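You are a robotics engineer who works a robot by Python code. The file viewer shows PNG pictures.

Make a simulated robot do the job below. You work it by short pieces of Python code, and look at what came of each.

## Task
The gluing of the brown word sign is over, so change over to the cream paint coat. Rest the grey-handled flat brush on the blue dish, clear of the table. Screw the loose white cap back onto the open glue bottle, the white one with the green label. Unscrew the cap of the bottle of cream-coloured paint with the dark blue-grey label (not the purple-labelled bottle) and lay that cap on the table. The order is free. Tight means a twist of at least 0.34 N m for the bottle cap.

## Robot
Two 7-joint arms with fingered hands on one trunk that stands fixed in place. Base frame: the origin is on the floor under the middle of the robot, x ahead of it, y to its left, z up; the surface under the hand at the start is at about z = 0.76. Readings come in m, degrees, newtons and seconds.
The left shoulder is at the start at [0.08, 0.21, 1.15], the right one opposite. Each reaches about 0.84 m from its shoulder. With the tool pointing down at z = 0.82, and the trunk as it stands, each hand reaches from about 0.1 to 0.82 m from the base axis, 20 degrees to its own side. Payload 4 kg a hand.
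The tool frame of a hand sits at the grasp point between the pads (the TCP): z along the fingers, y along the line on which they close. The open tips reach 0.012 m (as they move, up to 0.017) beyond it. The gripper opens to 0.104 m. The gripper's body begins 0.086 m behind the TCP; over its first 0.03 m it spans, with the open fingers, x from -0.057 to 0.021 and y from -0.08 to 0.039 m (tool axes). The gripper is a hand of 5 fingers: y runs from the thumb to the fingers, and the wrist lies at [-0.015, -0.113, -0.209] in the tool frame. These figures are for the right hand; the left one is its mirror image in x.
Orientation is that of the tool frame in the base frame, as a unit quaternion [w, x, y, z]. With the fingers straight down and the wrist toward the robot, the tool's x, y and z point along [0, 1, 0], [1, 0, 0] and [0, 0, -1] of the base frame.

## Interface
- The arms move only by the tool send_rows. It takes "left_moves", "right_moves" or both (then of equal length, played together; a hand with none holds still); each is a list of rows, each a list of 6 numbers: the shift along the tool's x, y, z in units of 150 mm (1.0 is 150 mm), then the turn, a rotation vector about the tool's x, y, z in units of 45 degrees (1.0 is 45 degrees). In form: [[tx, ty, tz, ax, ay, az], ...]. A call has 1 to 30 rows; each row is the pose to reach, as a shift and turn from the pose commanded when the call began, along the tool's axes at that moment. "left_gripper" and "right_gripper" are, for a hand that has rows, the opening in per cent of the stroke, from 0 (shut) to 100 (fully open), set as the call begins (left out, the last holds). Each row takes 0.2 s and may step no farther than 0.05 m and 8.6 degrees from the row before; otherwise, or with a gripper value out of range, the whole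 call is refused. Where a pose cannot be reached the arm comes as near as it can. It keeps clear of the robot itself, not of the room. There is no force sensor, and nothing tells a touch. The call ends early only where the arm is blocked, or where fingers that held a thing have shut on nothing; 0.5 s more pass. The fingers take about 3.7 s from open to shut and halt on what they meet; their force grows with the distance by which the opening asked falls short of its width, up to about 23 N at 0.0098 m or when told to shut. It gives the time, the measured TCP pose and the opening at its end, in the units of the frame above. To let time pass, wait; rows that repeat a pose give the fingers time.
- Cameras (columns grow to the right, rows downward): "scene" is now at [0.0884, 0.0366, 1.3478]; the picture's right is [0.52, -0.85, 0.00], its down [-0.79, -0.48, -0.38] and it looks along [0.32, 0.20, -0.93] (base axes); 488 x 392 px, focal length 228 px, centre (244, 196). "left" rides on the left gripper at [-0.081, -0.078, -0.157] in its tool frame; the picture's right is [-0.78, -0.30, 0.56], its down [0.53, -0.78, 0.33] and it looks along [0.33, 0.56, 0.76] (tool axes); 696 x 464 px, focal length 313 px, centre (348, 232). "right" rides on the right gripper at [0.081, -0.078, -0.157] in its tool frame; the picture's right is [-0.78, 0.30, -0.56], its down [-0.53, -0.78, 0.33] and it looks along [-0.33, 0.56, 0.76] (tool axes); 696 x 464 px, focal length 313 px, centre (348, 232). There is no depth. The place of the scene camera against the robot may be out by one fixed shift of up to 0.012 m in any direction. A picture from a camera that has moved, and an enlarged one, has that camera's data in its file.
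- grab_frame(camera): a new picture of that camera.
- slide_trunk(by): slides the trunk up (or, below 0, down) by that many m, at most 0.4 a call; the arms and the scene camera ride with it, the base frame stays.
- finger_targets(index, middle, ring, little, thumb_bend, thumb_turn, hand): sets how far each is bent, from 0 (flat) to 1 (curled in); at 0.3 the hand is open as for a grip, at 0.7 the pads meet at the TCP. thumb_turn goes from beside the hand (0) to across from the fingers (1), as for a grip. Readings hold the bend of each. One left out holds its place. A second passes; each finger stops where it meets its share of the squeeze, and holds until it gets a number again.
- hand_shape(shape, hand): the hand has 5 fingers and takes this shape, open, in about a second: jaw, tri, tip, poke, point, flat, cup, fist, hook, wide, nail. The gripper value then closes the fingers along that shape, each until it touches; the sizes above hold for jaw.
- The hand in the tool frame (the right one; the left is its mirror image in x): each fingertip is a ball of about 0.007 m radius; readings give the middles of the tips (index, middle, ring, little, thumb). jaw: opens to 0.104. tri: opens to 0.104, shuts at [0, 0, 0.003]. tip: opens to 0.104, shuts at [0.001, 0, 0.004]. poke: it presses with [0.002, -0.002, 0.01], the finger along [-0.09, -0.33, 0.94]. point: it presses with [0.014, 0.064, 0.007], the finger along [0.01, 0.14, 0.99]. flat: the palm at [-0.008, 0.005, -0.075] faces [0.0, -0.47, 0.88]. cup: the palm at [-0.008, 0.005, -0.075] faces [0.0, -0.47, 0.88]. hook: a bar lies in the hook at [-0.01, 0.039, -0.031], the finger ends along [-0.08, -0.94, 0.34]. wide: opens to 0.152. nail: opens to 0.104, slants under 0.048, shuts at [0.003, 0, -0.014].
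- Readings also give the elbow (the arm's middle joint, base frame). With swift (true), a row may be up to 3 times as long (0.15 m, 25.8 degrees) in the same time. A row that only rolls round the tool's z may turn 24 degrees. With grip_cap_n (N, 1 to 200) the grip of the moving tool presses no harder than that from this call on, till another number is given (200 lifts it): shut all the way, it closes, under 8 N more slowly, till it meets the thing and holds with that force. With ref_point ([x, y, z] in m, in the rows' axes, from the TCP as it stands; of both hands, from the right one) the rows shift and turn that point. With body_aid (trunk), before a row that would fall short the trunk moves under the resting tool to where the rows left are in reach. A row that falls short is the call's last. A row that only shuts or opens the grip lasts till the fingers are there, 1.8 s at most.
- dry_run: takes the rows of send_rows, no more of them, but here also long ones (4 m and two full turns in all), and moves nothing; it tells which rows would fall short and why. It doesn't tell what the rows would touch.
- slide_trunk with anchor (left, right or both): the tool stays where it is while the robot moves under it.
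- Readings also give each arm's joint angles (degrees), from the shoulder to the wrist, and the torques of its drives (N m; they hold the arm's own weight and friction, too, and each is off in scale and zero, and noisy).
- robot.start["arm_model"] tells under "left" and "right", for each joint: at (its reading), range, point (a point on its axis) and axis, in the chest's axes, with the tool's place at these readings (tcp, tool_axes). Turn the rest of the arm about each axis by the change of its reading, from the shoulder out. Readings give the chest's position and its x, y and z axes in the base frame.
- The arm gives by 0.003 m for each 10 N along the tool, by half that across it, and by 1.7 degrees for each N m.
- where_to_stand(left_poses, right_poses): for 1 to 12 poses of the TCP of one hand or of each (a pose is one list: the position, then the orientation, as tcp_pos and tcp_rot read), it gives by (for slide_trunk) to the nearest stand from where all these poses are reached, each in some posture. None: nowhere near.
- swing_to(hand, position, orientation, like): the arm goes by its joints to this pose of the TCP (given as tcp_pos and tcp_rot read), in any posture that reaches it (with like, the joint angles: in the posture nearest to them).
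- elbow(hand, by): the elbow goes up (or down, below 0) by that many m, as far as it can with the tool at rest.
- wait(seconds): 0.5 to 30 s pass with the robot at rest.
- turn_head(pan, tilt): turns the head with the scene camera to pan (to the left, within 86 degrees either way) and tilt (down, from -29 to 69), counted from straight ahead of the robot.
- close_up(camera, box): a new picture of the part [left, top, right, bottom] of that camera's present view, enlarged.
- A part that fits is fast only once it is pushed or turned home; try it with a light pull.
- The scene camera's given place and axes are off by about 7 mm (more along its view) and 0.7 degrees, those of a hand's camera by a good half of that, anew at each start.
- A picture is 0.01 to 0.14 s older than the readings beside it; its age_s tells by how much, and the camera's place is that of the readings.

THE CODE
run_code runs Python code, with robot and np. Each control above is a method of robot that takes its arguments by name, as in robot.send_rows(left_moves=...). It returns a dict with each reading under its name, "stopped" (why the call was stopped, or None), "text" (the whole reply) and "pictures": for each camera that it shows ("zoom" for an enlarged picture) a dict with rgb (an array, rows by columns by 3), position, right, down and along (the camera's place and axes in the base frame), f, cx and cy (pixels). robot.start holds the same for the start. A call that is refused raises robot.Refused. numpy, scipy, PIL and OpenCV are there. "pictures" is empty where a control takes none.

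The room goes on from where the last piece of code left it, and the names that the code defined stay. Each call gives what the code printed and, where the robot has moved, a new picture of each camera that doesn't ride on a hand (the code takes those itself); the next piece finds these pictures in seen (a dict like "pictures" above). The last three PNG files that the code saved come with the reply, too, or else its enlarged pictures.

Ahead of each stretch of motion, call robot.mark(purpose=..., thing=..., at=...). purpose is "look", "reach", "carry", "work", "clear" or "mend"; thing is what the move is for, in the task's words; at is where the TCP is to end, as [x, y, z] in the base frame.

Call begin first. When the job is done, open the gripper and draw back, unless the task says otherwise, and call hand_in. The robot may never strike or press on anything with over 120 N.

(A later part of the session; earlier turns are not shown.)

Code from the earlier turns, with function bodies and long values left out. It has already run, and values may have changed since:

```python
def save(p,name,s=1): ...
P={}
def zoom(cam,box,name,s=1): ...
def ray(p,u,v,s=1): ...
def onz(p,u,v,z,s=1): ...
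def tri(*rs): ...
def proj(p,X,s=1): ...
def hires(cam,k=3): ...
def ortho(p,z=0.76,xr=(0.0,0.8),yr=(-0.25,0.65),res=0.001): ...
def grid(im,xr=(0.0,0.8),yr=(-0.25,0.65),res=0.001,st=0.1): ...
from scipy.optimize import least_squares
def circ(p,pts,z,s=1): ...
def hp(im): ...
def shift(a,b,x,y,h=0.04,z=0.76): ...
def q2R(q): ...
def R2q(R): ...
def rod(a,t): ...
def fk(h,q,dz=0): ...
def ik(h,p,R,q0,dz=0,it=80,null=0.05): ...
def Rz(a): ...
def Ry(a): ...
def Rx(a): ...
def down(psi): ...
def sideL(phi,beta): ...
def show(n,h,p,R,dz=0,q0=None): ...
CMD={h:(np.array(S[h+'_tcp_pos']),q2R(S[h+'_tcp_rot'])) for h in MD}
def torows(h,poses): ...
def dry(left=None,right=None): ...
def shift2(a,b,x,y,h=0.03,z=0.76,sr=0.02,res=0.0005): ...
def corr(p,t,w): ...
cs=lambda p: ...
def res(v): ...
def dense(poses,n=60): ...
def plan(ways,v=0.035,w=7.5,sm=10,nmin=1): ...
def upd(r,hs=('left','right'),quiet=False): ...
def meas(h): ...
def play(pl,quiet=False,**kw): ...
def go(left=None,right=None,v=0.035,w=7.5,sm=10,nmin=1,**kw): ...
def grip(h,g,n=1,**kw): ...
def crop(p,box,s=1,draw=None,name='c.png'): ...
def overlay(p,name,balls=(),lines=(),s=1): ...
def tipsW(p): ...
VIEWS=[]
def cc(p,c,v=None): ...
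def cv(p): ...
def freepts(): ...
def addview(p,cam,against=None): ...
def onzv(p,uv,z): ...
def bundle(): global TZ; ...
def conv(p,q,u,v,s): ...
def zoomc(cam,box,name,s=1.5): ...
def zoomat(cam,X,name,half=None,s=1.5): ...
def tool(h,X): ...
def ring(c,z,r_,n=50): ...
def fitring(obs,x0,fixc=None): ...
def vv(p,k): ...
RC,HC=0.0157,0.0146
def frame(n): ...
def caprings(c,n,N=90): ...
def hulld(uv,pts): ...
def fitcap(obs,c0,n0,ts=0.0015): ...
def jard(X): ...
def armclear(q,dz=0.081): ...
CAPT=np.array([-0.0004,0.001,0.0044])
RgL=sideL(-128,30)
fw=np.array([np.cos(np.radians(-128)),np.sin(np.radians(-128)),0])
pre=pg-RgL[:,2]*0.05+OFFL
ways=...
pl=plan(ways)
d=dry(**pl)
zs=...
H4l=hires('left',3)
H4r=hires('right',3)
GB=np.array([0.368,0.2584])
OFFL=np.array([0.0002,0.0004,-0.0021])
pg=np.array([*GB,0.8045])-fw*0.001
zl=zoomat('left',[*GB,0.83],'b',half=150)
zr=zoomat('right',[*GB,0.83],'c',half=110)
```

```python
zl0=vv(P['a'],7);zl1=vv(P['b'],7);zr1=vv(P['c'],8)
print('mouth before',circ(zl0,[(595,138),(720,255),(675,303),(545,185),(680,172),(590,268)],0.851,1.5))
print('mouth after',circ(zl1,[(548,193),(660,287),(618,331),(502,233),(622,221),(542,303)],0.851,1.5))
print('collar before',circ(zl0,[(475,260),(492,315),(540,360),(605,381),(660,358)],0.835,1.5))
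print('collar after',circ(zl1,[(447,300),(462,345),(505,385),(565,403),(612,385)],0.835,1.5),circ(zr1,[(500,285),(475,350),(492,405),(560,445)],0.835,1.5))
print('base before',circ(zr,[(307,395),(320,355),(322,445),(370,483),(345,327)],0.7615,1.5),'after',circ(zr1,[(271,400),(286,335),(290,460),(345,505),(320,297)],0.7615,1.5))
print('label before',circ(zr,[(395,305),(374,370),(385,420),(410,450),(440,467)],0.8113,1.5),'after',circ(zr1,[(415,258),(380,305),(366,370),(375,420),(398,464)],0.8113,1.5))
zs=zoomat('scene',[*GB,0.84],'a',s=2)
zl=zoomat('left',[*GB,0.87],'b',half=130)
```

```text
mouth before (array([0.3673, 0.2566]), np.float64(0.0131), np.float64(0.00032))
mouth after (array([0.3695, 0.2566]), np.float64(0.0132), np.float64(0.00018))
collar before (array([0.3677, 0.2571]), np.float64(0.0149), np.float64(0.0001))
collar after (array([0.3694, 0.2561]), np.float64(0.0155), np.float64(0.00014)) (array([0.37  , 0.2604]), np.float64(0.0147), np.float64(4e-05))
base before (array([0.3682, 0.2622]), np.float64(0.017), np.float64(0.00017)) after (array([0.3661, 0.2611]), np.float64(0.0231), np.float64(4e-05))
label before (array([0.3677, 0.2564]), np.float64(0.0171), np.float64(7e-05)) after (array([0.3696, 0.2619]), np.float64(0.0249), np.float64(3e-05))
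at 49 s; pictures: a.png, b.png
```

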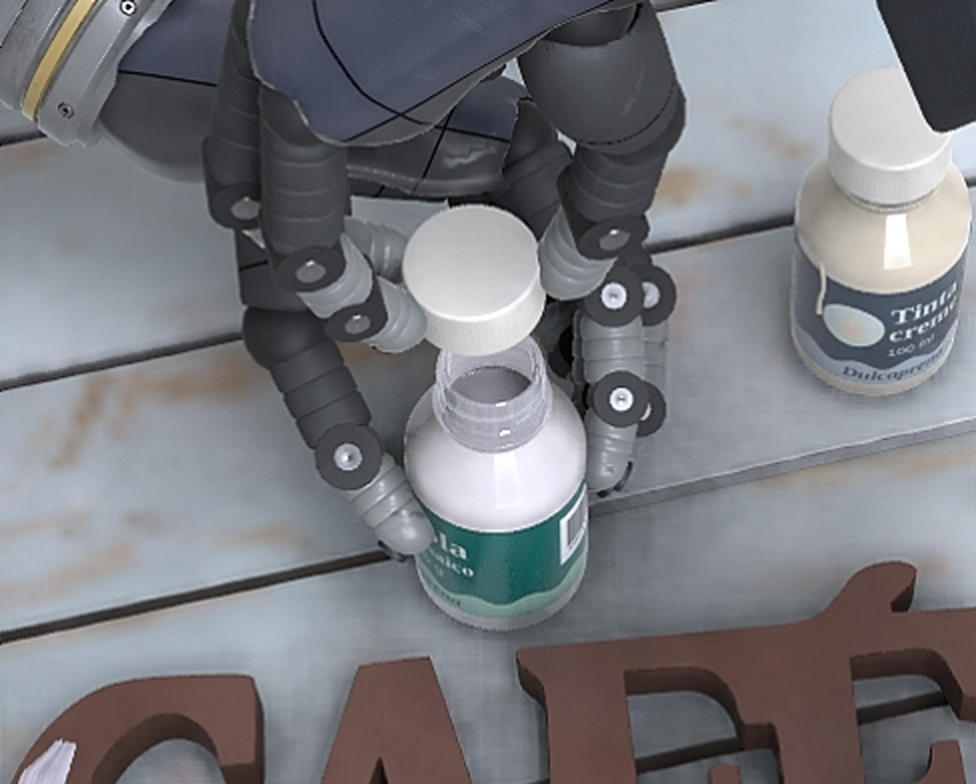

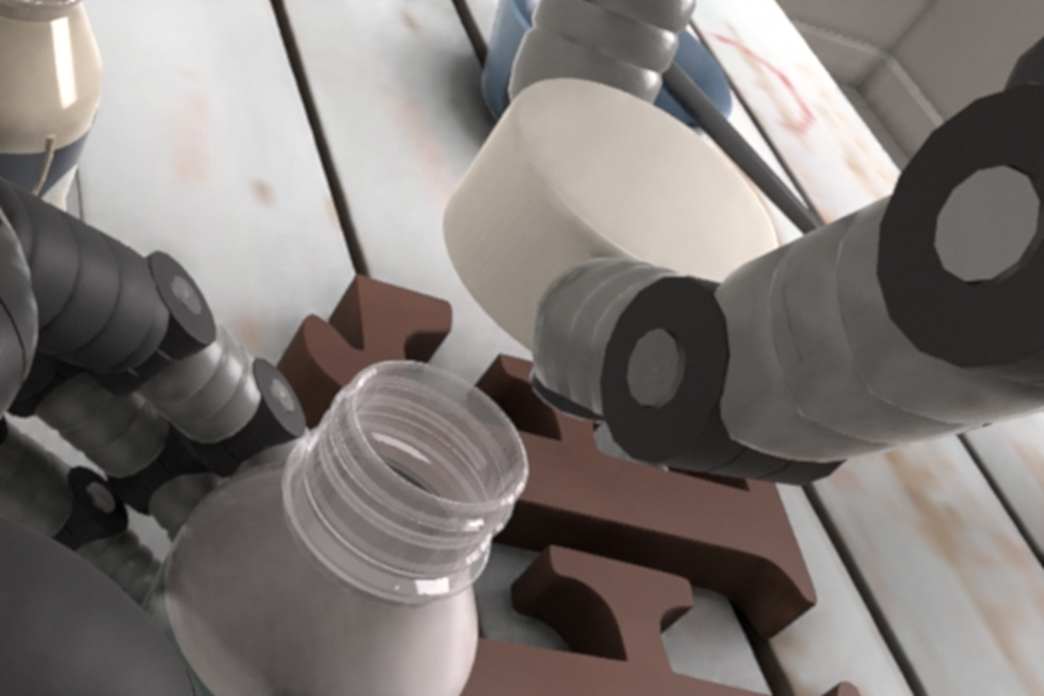

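```python
RG=dict(base=(0.002,0.023),label=(0.0518,0.0232),collar=(0.0762,0.0146),mouth=(0.0925,0.0125))
def bring(b,n,h,r_,N=120):
    a,bb,n=frame(n);t=np.linspace(0,2*np.pi,N)[:,None];return b+n*h+r_*(a*np.cos(t)+bb*np.sin(t))
def fitboth(obs,b0,c0,RG=RG,ts=0.001):
    def un(v):
        nb=np.array([v[3]*20,v[4]*20,1]);nc=np.array([v[8]*20,v[9]*20,1])
        return b0+v[:3],nb/np.linalg.norm(nb),c0+v[5:8],nc/np.linalg.norm(nc)
    def f(v):
        b,nb,c,nc=un(v);out=[]
        for k,(p,s,d) in enumerate(obs):
            o_=v[12+3*k:15+3*k]
            for key,pts in d.items():
                if key=='cap': X=np.concatenate(caprings(c+o_,-nc))
                else: X=bring(b+o_,nb,RG[key][0]+{'mouth':v[10],'collar':v[11]}.get(key,0),RG[key][1])
                out+=list(hulld(proj(p,X,s),pts)/1.5)
        return np.r_[out,v[2]/0.0007,v[10:12]/0.001,v[12:]/ts,v[:10]/0.05]
    o=least_squares(f,np.zeros(12+3*len(obs)),x_scale=0.001);v=o.x
    b,nb,c,nc=un(v)
    print('rms',1.5*np.std(o.fun[:-13-3*len(obs)]),'offs',np.round(v[10:]*1e3,1))
    print('base',b,'lean deg',np.degrees(nb[:2]),'mouth',b+nb*(RG['mouth'][0]+v[10]),'\ncap',c,'lean',np.degrees(nc[:2]),'in tool',tool('right',c),'cap top above base',(c-b)@nb+HC/2,'off axis',(c-b)-((c-b)@nb)*nb)
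    return b,nb,c,nc,v[12:].reshape(-1,3)
obs=[(zl,1.5,dict(mouth=[(400,360),(529,468),(480,519),(346,406),(485,392),(392,487)],collar=[(283,484),(300,536),(350,582),(419,603),(473,582)],cap=[(444,225),(470,165),(520,90),(560,77),(650,103),(730,160),(778,235),(470,292),(525,346)])),
 (zr1,1.5,dict(collar=[(500,285),(475,350),(492,405),(560,445)],base=[(271,400),(286,335),(290,460),(345,505)],label=[(415,258),(380,305),(366,370),(375,420),(398,464)],cap=[(752,163),(810,187),(858,295),(840,360),(795,398),(609,290),(622,232),(690,183),(628,358)])),
 (zs,2,dict(base=[(425,592),(455,620),(497,631),(550,617),(580,585)],label=[(440,518),(470,530),(500,532),(545,520),(575,497)],collar=[(432,400),(450,438),(492,454),(535,436),(553,395)],cap=[(472,205),(403,262),(540,255),(545,305),(478,356),(425,222),(520,222),(525,338),(435,343)]))]
pR,RR=meas('right')
b,nb,c,nc,off=fitboth(obs,np.array([*GB,0.7602]),pR+RR@CAPT)
for (p_,s,_),nm,o_ in zip(obs,'abc',off): overlay(p_,nm+'.png',lines=caprings(c+o_,-nc)+[bring(b+o_,nb,*RG[k]) for k in RG],s=s)
```

```text
rms 1.2084479920984261 offs [-0.9 -0.1 -0.4  1.2  1.9  0.4 -0.7  0.2 -0.  -0.4 -0.3]
base [0.3653 0.2612 0.7611] lean deg [ 3.0151 -0.8462] mouth [0.3701 0.2598 0.8525] 
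cap [0.3692 0.2603 0.889 ] lean [0.6477 0.95  ] in tool [-0.0007  0.0005  0.0064] cap top above base 0.1352709755094785 off axis [-0.0028  0.001   0.0002]
at 49 s; pictures: a.png, b.png, c.png
```

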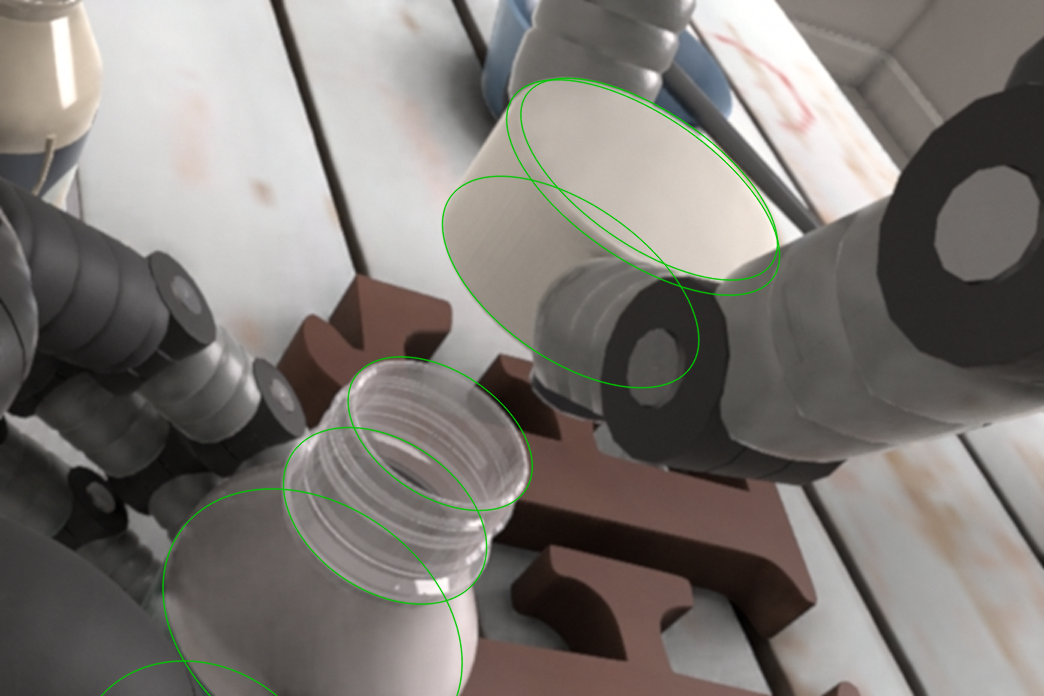

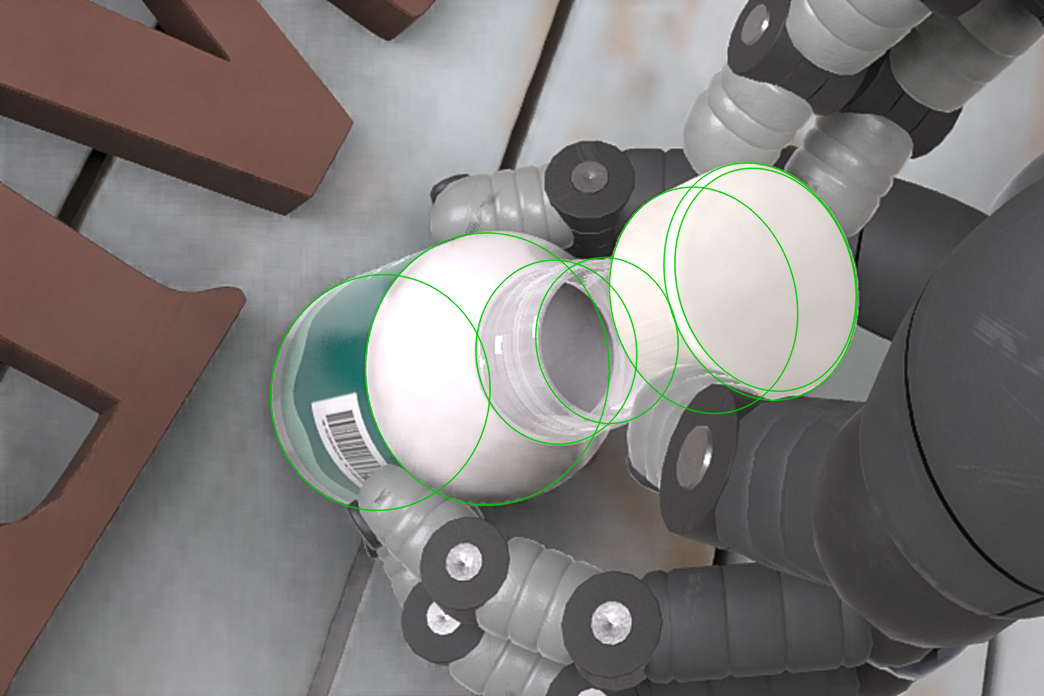

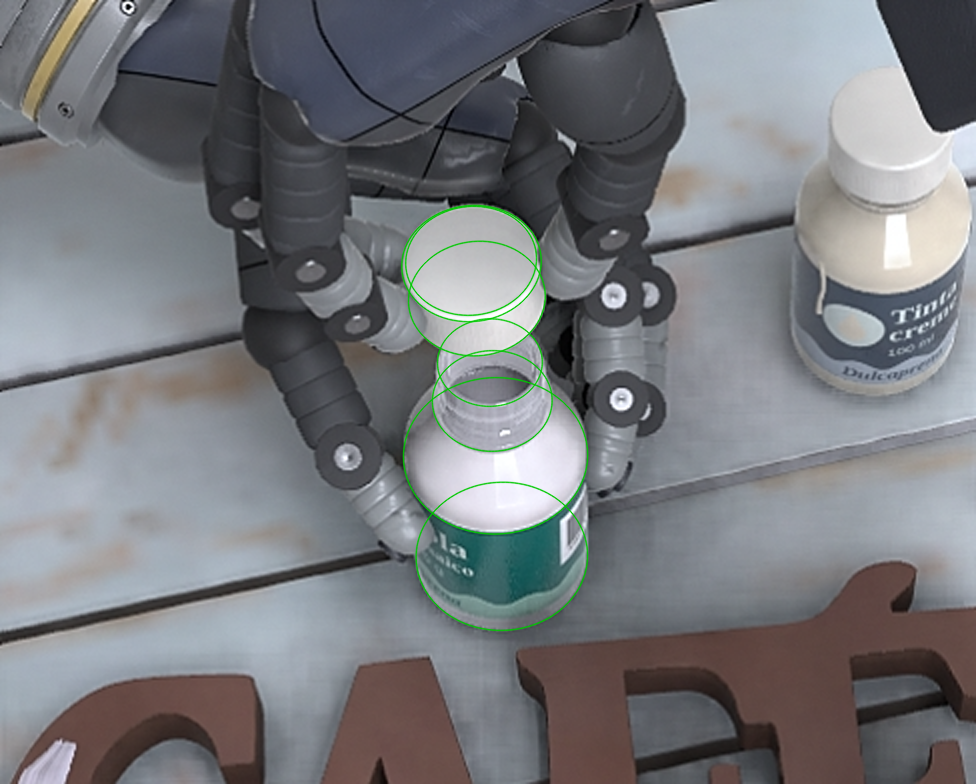

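```python
def align(n,t=(0,0,1)):
    ax=np.cross(n,t);s=np.linalg.norm(ax);return np.eye(3) if s<1e-9 else rod(ax/s,np.arcsin(s))
A=align(nb);dr=np.r_[nb[:2],0]/np.linalg.norm(nb[:2]);piv=b+0.021*dr
Lp=(piv+A@(CMD['left'][0]+np.array([-0.001,-0.002,0.002])-piv)-np.array([-0.001,-0.002,0.002]),A@CMD['left'][1])
# cap in the commanded right frame
cT=CMD['right'][1].T@(c-CMD['right'][0]);Rc=align(nc)@CMD['right'][1]
GB=b[:2].copy()
tg=np.array([*GB,0.862])-Rc@cT;print(cT,tg,Lp[0])
robot.mark(purpose='carry',thing='loose white cap',at=[*GB,0.857])
r=go(left=[Lp],right=[(tg,Rc)],v=0.009)
zl=zoomat('left',[*GB,0.845],'a',half=130);zr=zoomat('right',[*GB,0.82],'b',half=110);zs=zoomat('scene',[*GB,0.83],'c',s=2)
```

```text
[-0.0008  0.0007  0.006 ] [0.365 0.26  0.868] [0.3666 0.2602 0.8014]
t 50.5 left [0.3667 0.2579 0.8044] dp mm [ 0.1 -2.3  3. ] drot [-0.15 -0.    0.02] w 0.0348 q [65.8, 30.6, -49.2, 50.3, 84.4, -104.1, -48.1] tau [-0.02, 5.54, 3.09, 4.66, 0.89, -0.37, -0.2] bend [0.58, 0.57, 0.6, 0.47, 0.55, 1.0] elb [0.1255, 0.3458, 0.966] chest 1.2303
t 50.5 right [0.3653 0.2599 0.868 ] dp mm [ 0.3 -0.1  0. ] drot [-0.24  0.05 -0.12] w 0.0253 q [-46.6, 54.7, -0.6, 38.6, 37.2, -87.5, -83.1] tau [-1.49, 11.88, -0.28, 6.79, 1.1, 0.27, 0.09] bend [0.61, 0.6, 1.0, 1.0, 0.61, 1.0] elb [0.2413, -0.0417, 1.0409] chest 1.2303
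at 51 s; pictures: scene, a.png, b.png, c.png
```

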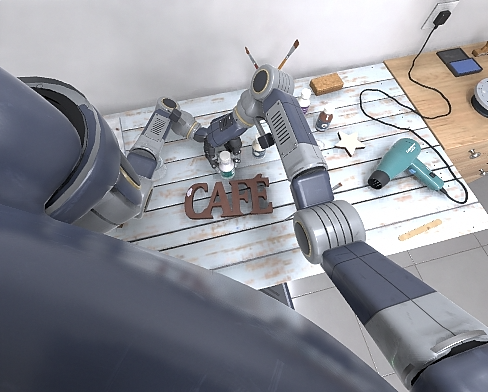

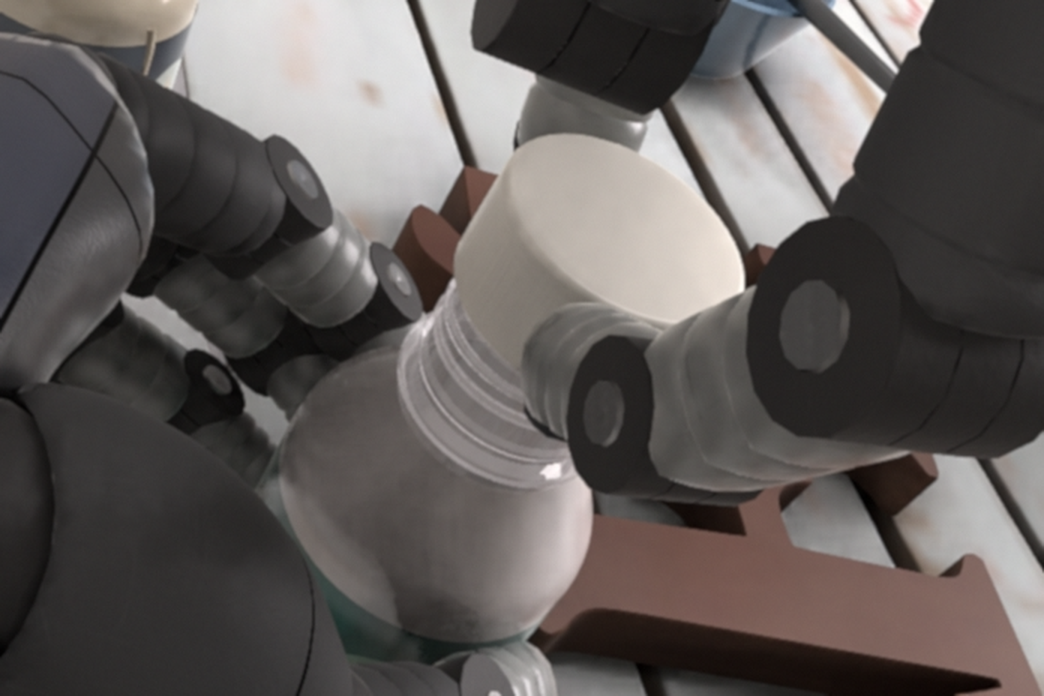

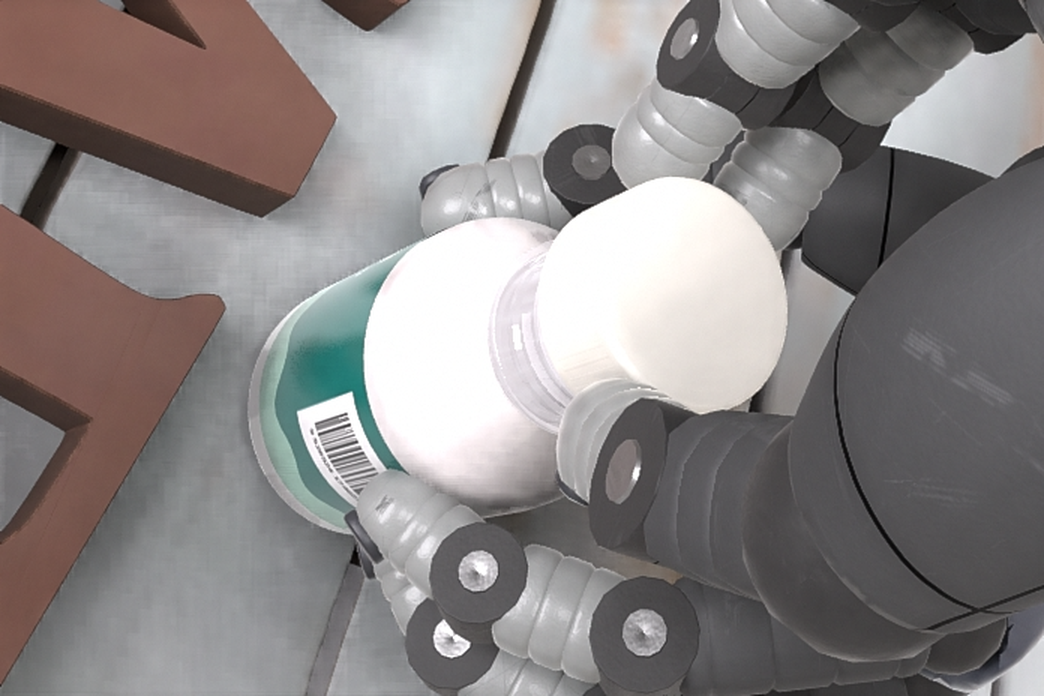

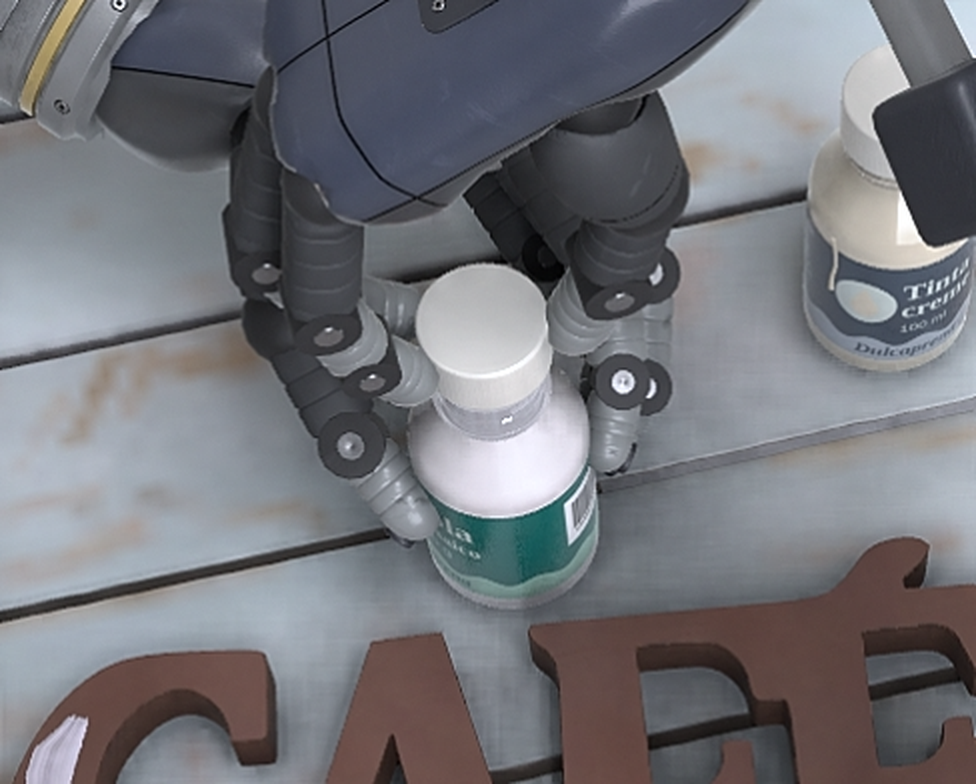

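```python
RG['mouth']=(0.0916,0.0122)
obs=[(zl,1.5,dict(collar=[(396,372),(413,423),(463,469),(532,490),(577,476)],cap=[(453,265),(470,222),(520,146),(562,133),(640,153),(710,205),(745,275),(478,330),(520,371)])),
 (zr,1.5,dict(collar=[(520,262),(488,335),(505,393),(555,434)],base=[(248,410),(265,342),(272,485),(345,535)],label=[(412,246),(378,293),(363,360),(375,425),(404,470)],cap=[(678,176),(740,202),(787,310),(768,378),(725,410),(537,305),(551,245),(618,196),(556,372)])),
 (zs,2,dict(base=[(436,570),(466,598),(510,611),(560,598),(592,563)],label=[(445,504),(475,516),(505,518),(550,506),(580,480)],collar=[(450,422),(492,439),(535,421)],cap=[(483,264),(416,320),(548,312),(552,357),(489,408),(438,280),(530,281),(534,391),(447,394)]))]
pR,RR=meas('right')
b,nb,c,nc,off=fitboth(obs,np.array([*GB,0.7598]),pR+RR@cT)
for (p_,s,_),nm,o_ in zip(obs,'abc',off): overlay(p_,nm+'.png',lines=caprings(c+o_,-nc)+[bring(b+o_,nb,*RG[k]) for k in RG],s=s)
```

```text
rms 1.1954690196173796 offs [-0.   0.1 -0.8  1.6  1.1  0.7 -1.  -0.4  0.1 -0.5 -0.1]
base [0.3651 0.2615 0.7601] lean deg [ 0.2043 -0.1203] mouth [0.3654 0.2613 0.8517] 
cap [0.3642 0.2602 0.8623] lean [-0.9967  0.0464] in tool [0.0008 0.0009 0.0057] cap top above base 0.10949139086215627 off axis [-0.0012 -0.0011  0.    ]
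at 51 s; pictures: a.png, b.png, c.png
```

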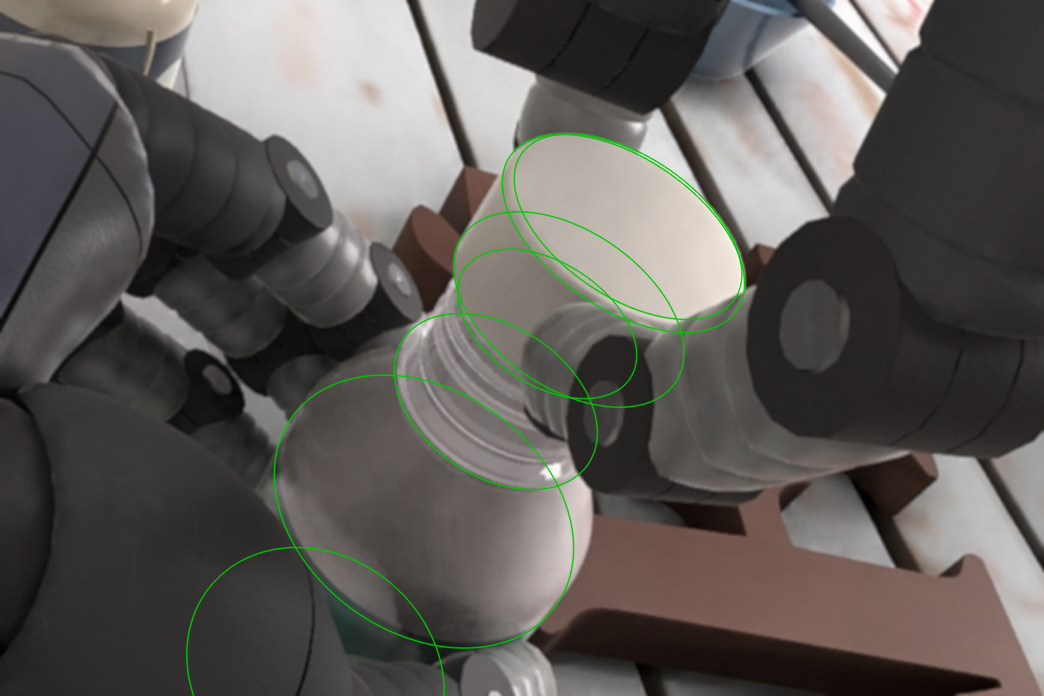

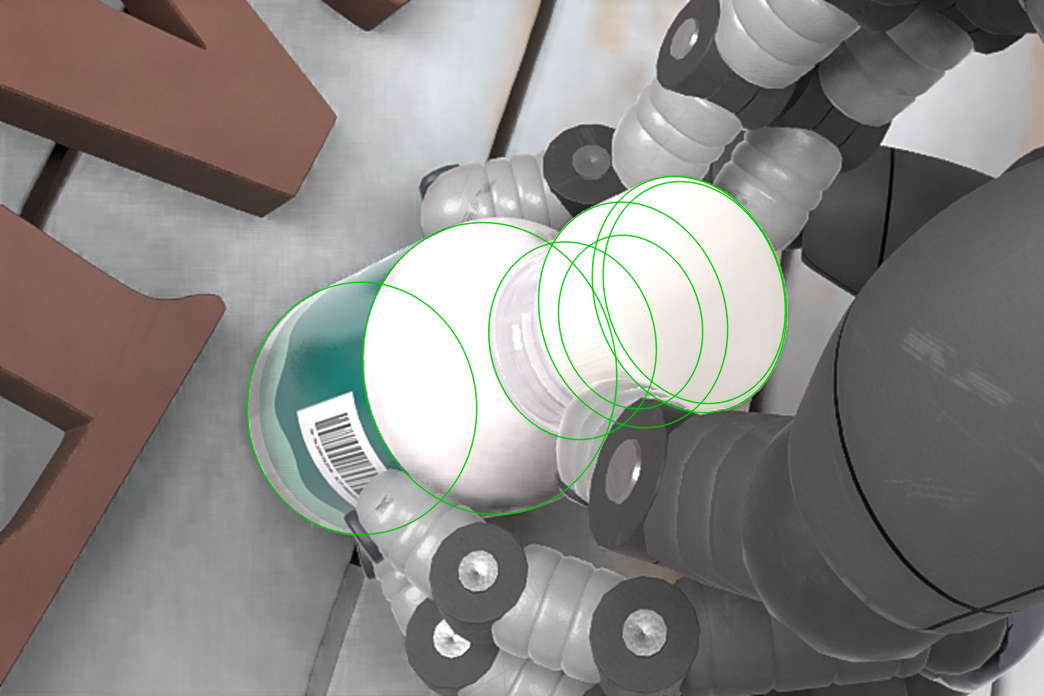

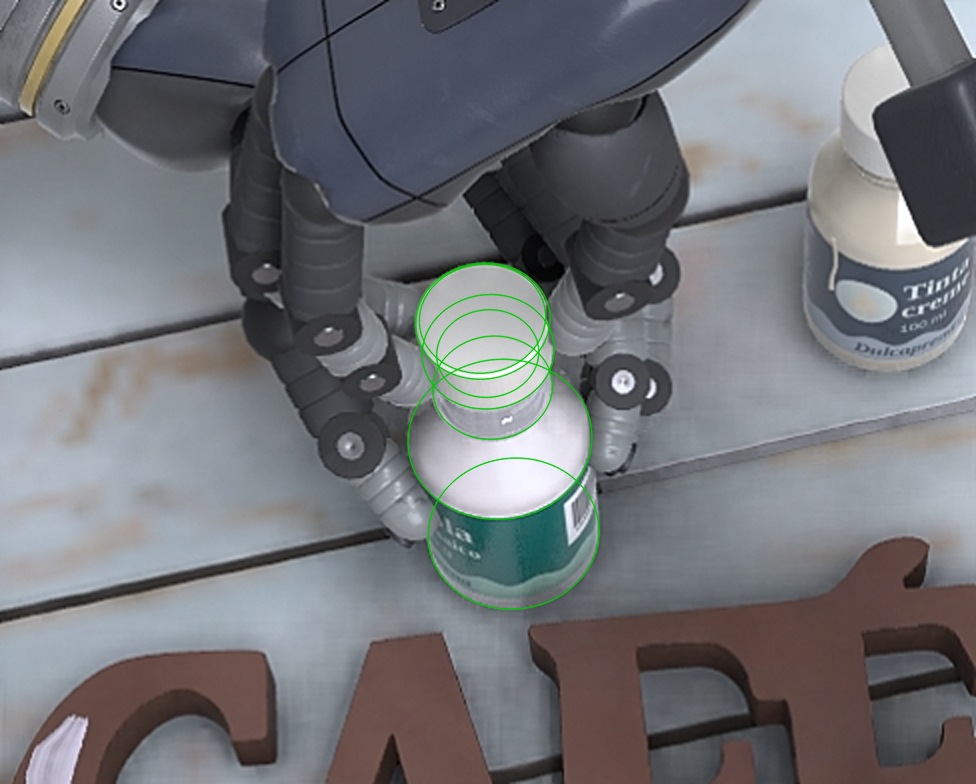

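```python
GB=np.array([0.3653,0.2613]);BZ=0.7601
cT=CMD['right'][1].T@(c-CMD['right'][0]);Rc=Ry(0.7)@CMD['right'][1]
def cappose(top,ang,R0=None,B=None,ct=None):
    R=Rz(ang)@(Rc if R0 is None else R0);B=GB if B is None else B
    return (np.array([*B,BZ+top-HC/2])-R@(cT if ct is None else ct),R)
robot.mark(purpose='carry',thing='loose white cap',at=list(cappose(0.099,0)[0]))
r=play({'right':[cappose(t,0) for t in (0.108,0.1055,0.103,0.101,0.0995)]});print(r['right_fingertips'],r['left_joint torques'])
zl=zoomat('left',[*GB,0.845],'a',half=130);zr=zoomat('right',[*GB,0.82],'b',half=110)
```

```text
t 51.8 right [0.3653 0.261  0.8585] dp mm [-0.9 -0.2  0.5] drot [-0.16  0.11 -0.01] w 0.0253 q [-46.4, 55.4, -0.3, 35.4, 37.7, -86.0, -84.6] tau [-0.76, 11.77, -0.25, 6.77, 1.05, 0.17, -0.03] bend [0.61, 0.6, 1.0, 1.0, 0.61, 1.0] elb [0.2432, -0.0401, 1.0427] chest 1.2303
[[0.0088, 0.0192, 0.0047], [-0.0084, 0.02, 0.0036], [-0.0247, -0.0043, -0.0653], [-0.037, -0.0064, -0.0704], [0.0007, -0.0204, 0.003]] [-0.27, 5.65, 2.9, 4.14, 0.88, -0.29, -0.29]
at 52 s; pictures: scene, a.png, b.png
```

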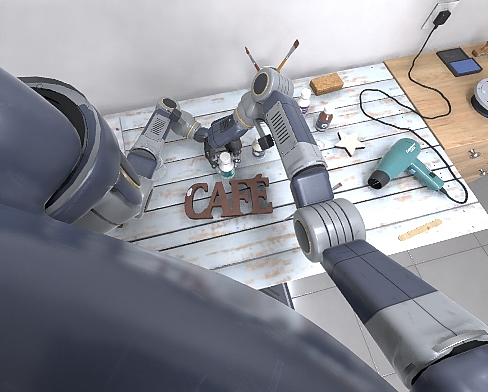

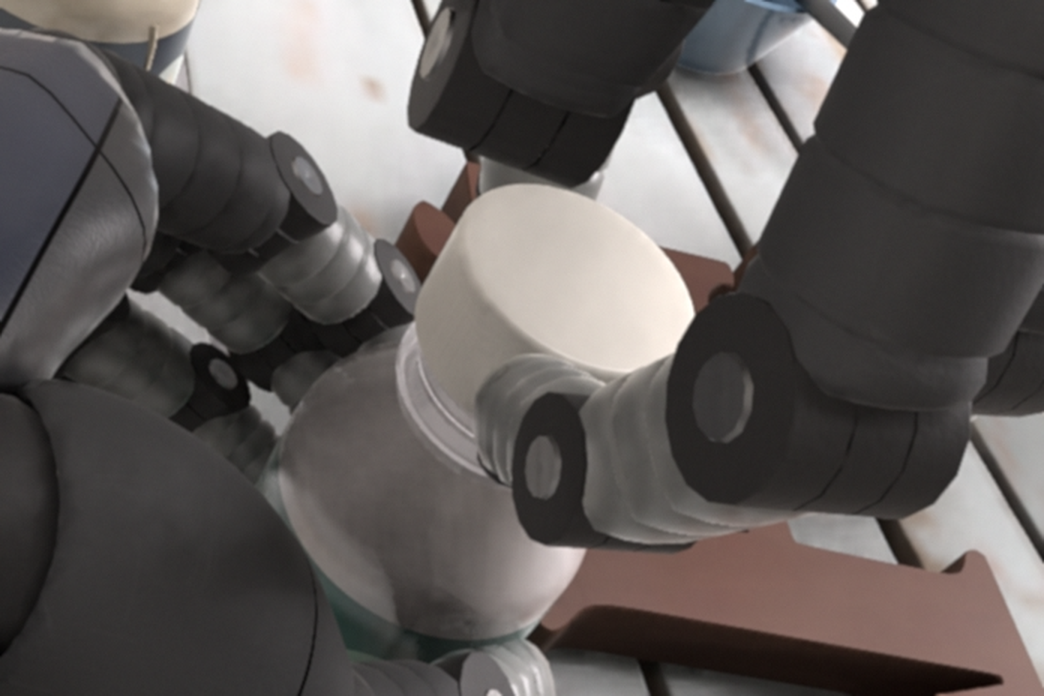

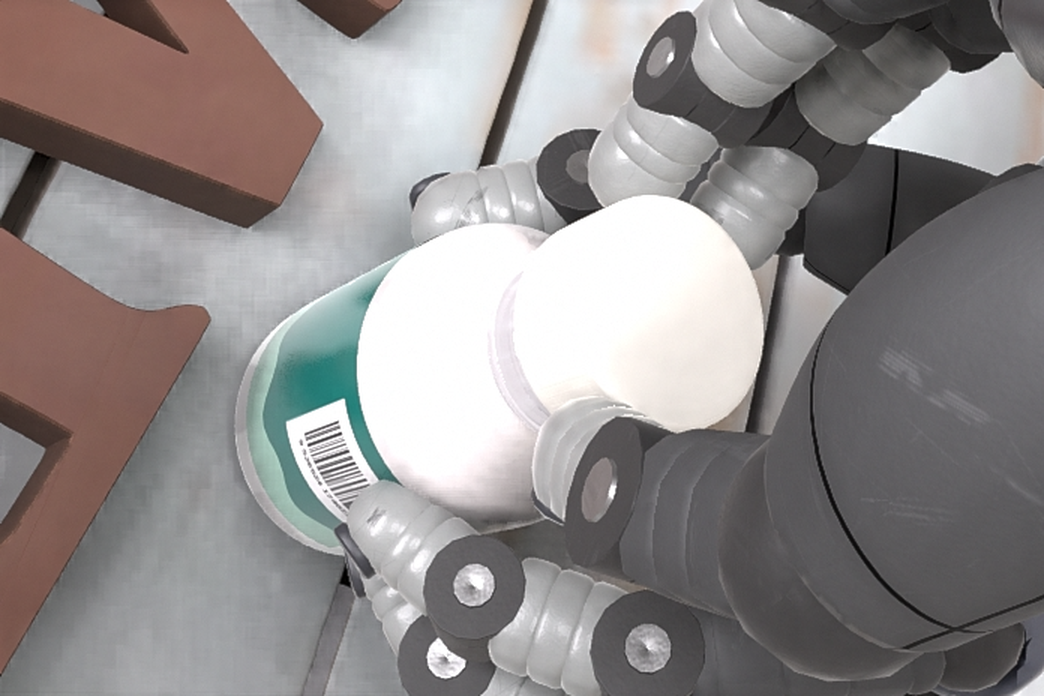

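```python
r=play({'right':[cappose(t,0) for t in (0.0985,0.0973)]});print(r['right_fingertips'],r['left_joint torques'])
zl=zoomat('left',[*GB,0.845],'a',half=130);zr=zoomat('right',[*GB,0.82],'b',half=110)
```

```text
t 52.4 right [0.3671 0.2619 0.8587] dp mm [0.9 0.7 2.9] drot [ 0.1   0.09 -0.12] w 0.0255 q [-46.4, 55.4, -0.2, 35.2, 37.7, -85.9, -84.8] tau [-0.82, 10.83, -0.49, 5.86, 0.58, 0.25, -0.04] bend [0.61, 0.6, 1.0, 1.0, 0.6, 1.0] elb [0.2432, -0.0401, 1.0427] chest 1.2304
[[0.0088, 0.0192, 0.0047], [-0.0084, 0.02, 0.0036], [-0.0247, -0.0043, -0.0653], [-0.037, -0.0064, -0.0704], [0.0012, -0.0206, 0.0027]] [-0.22, 5.69, 2.57, 4.62, 0.92, -0.35, -0.24]
at 52 s; pictures: scene, a.png, b.png
```

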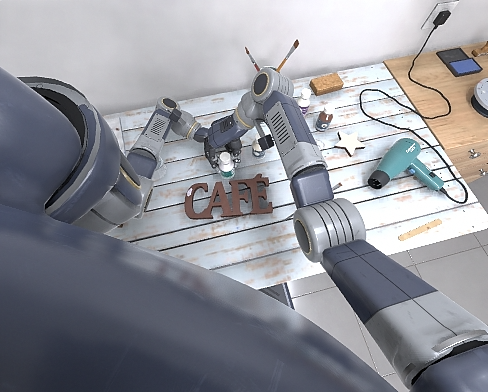

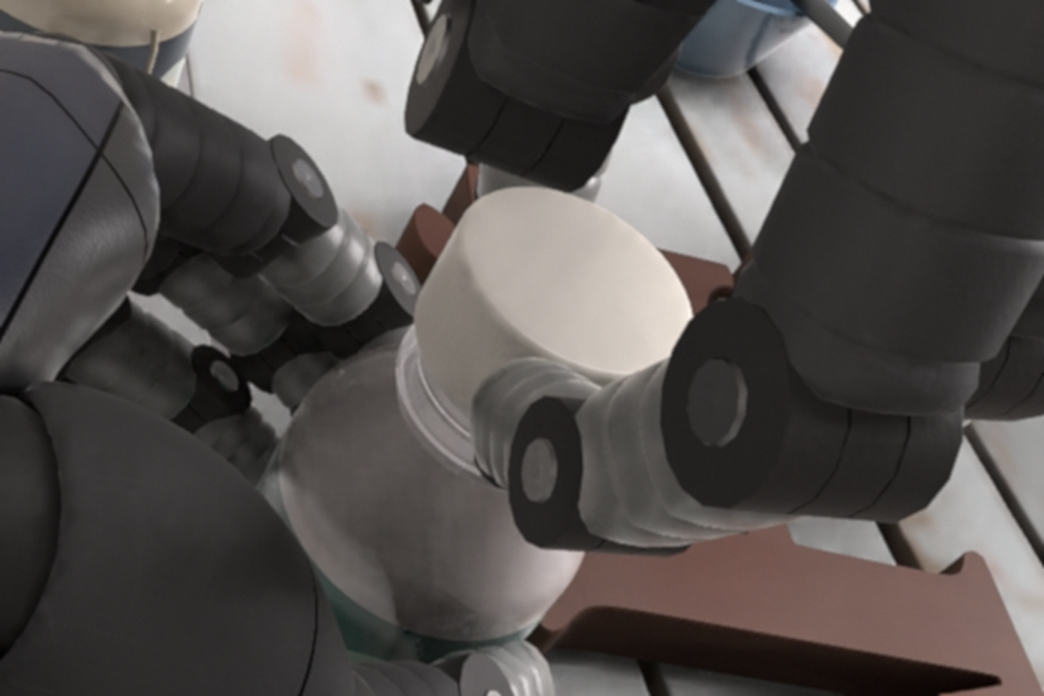

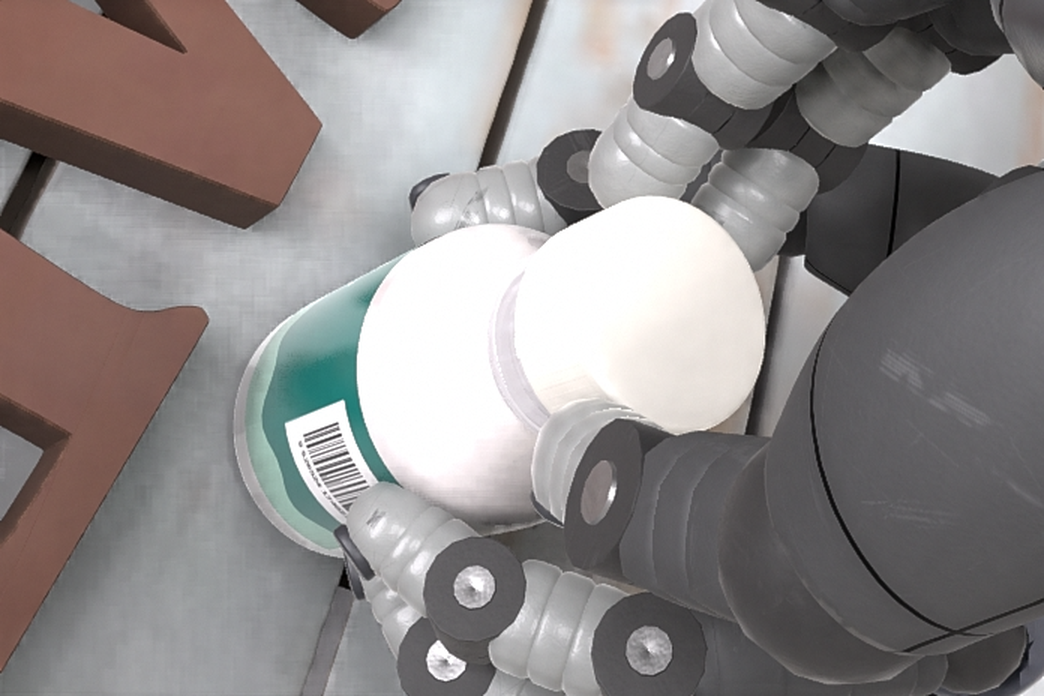

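```python
def ramp(total,step):
    n=int(np.ceil(abs(total)/step+1));w=np.ones(n);w[0]=w[-1]=0.5
    return np.cumsum(w)/w.sum()*total
pl=[cappose(0.0975+a/135*0.0011,a) for a in ramp(-135,8.3)]
d=dry(right=pl)
if 'every row is in reach' in d['text']:
    robot.mark(purpose='work',thing='loose white cap',at=list(pl[-1][0]))
    r=play({'right':pl},grip_cap_n=12);print(r['right_fingertips'],r['left_joint torques'],r['left_width'],r['left_bend'])
    zl=zoomat('left',[*GB,0.845],'a',half=130);zr=zoomat('right',[*GB,0.82],'b',half=110);zs=zoomat('scene',[*GB,0.83],'c',s=2)
```

```text
every row is in reach
right fingertips at the last pose, as now bent (base frame): [[0.384, 0.267, 0.851], [0.384, 0.249, 0.852], [0.357, 0.236, 0.92], [0.354, 0.224, 0.926], [0.344, 0.263, 0.852]]
t 56.3 right [0.365  0.2623 0.8565] dp mm [0.4 1.5 1.6] drot [ 0.51 -0.34  0.07] w 0.0252 q [-73.4, 45.2, 6.2, 52.7, -40.8, -85.8, 72.2] tau [-0.99, 8.97, -1.59, 4.58, -1.21, -0.36, -0.08] bend [0.61, 0.61, 1.0, 1.0, 0.6, 1.0] elb [0.1343, -0.02, 1.005] chest 1.2307
[[0.0088, 0.0192, 0.0047], [-0.0079, 0.0189, 0.0037], [-0.0247, -0.0043, -0.0653], [-0.037, -0.0064, -0.0704], [0.0003, -0.0208, 0.0029]] [0.37, 6.16, 3.05, 4.7, 0.73, -0.23, -0.23] 0.0348 [0.58, 0.57, 0.59, 0.46, 0.55, 1.0]
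at 56 s; pictures: scene, a.png, b.png, c.png
```

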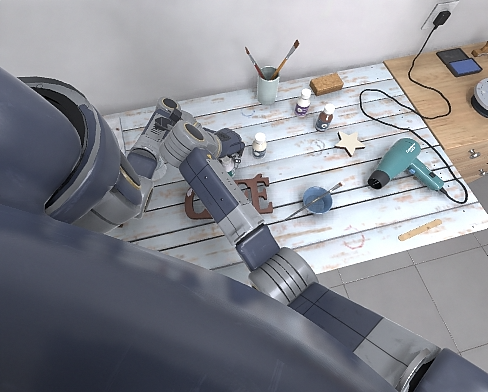

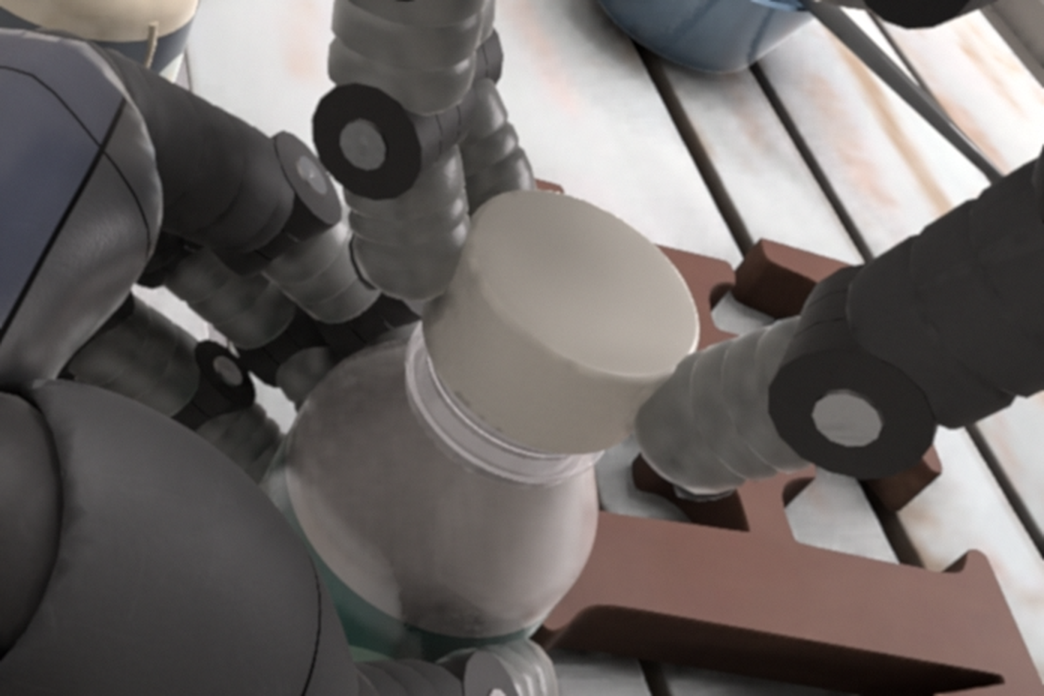

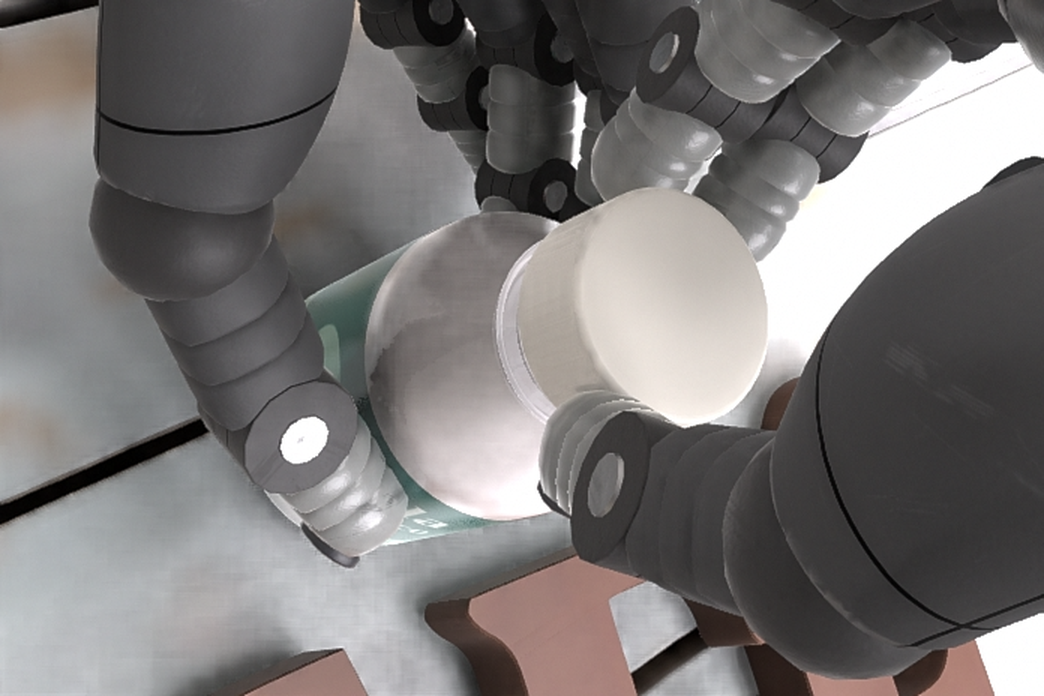

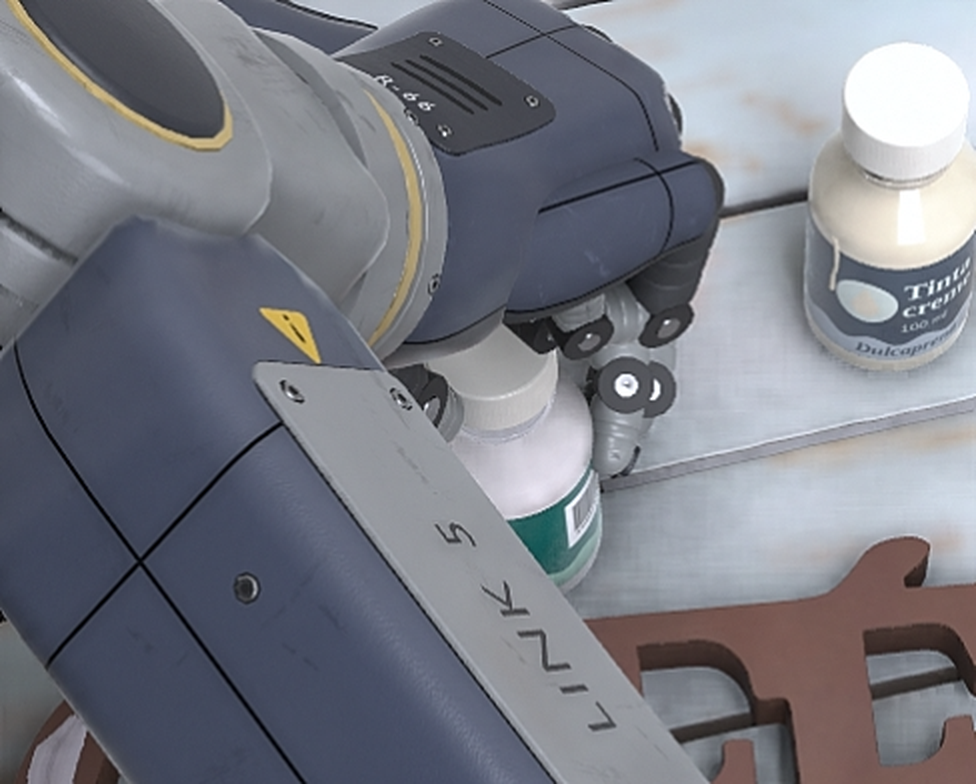

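```python
def backstroke(B,z,a0,a1,g=40):
    grip('right',g,quiet=True)
    p=np.array([*B,z])
    return play({'right':[(p,down(a0+a)) for a in ramp(a1-a0,15)]})
robot.mark(purpose='work',thing='loose white cap',at=[*GB,0.8555])
r=backstroke(GB,0.8555,-5,130);print(r['right_fingertips'])
zl=zoomat('left',[*GB,0.845],'a',half=130);zr=zoomat('right',[*GB,0.82],'b',half=110);zs=zoomat('scene',[*GB,0.83],'c',s=2)
```

```text
t 60.2 right [0.3647 0.2614 0.856 ] dp mm [-0.6  0.1  0.5] drot [-0.01  0.36  0.13] w 0.0425 q [-46.7, 55.9, -0.2, 34.0, 37.2, -85.8, -84.6] tau [-0.99, 12.22, 0.05, 6.65, 1.21, 0.16, -0.02] bend [0.54, 0.54, 0.95, 0.96, 0.54, 1.0] elb [0.2447, -0.0363, 1.0447] chest 1.2295
[[0.0076, 0.0279, 0.004], [-0.0078, 0.0277, 0.0041], [-0.0247, -0.0075, -0.0545], [-0.0356, -0.0091, -0.0622], [0.0002, -0.0291, 0.0026]]
at 60 s; pictures: scene, a.png, b.png, c.png
```

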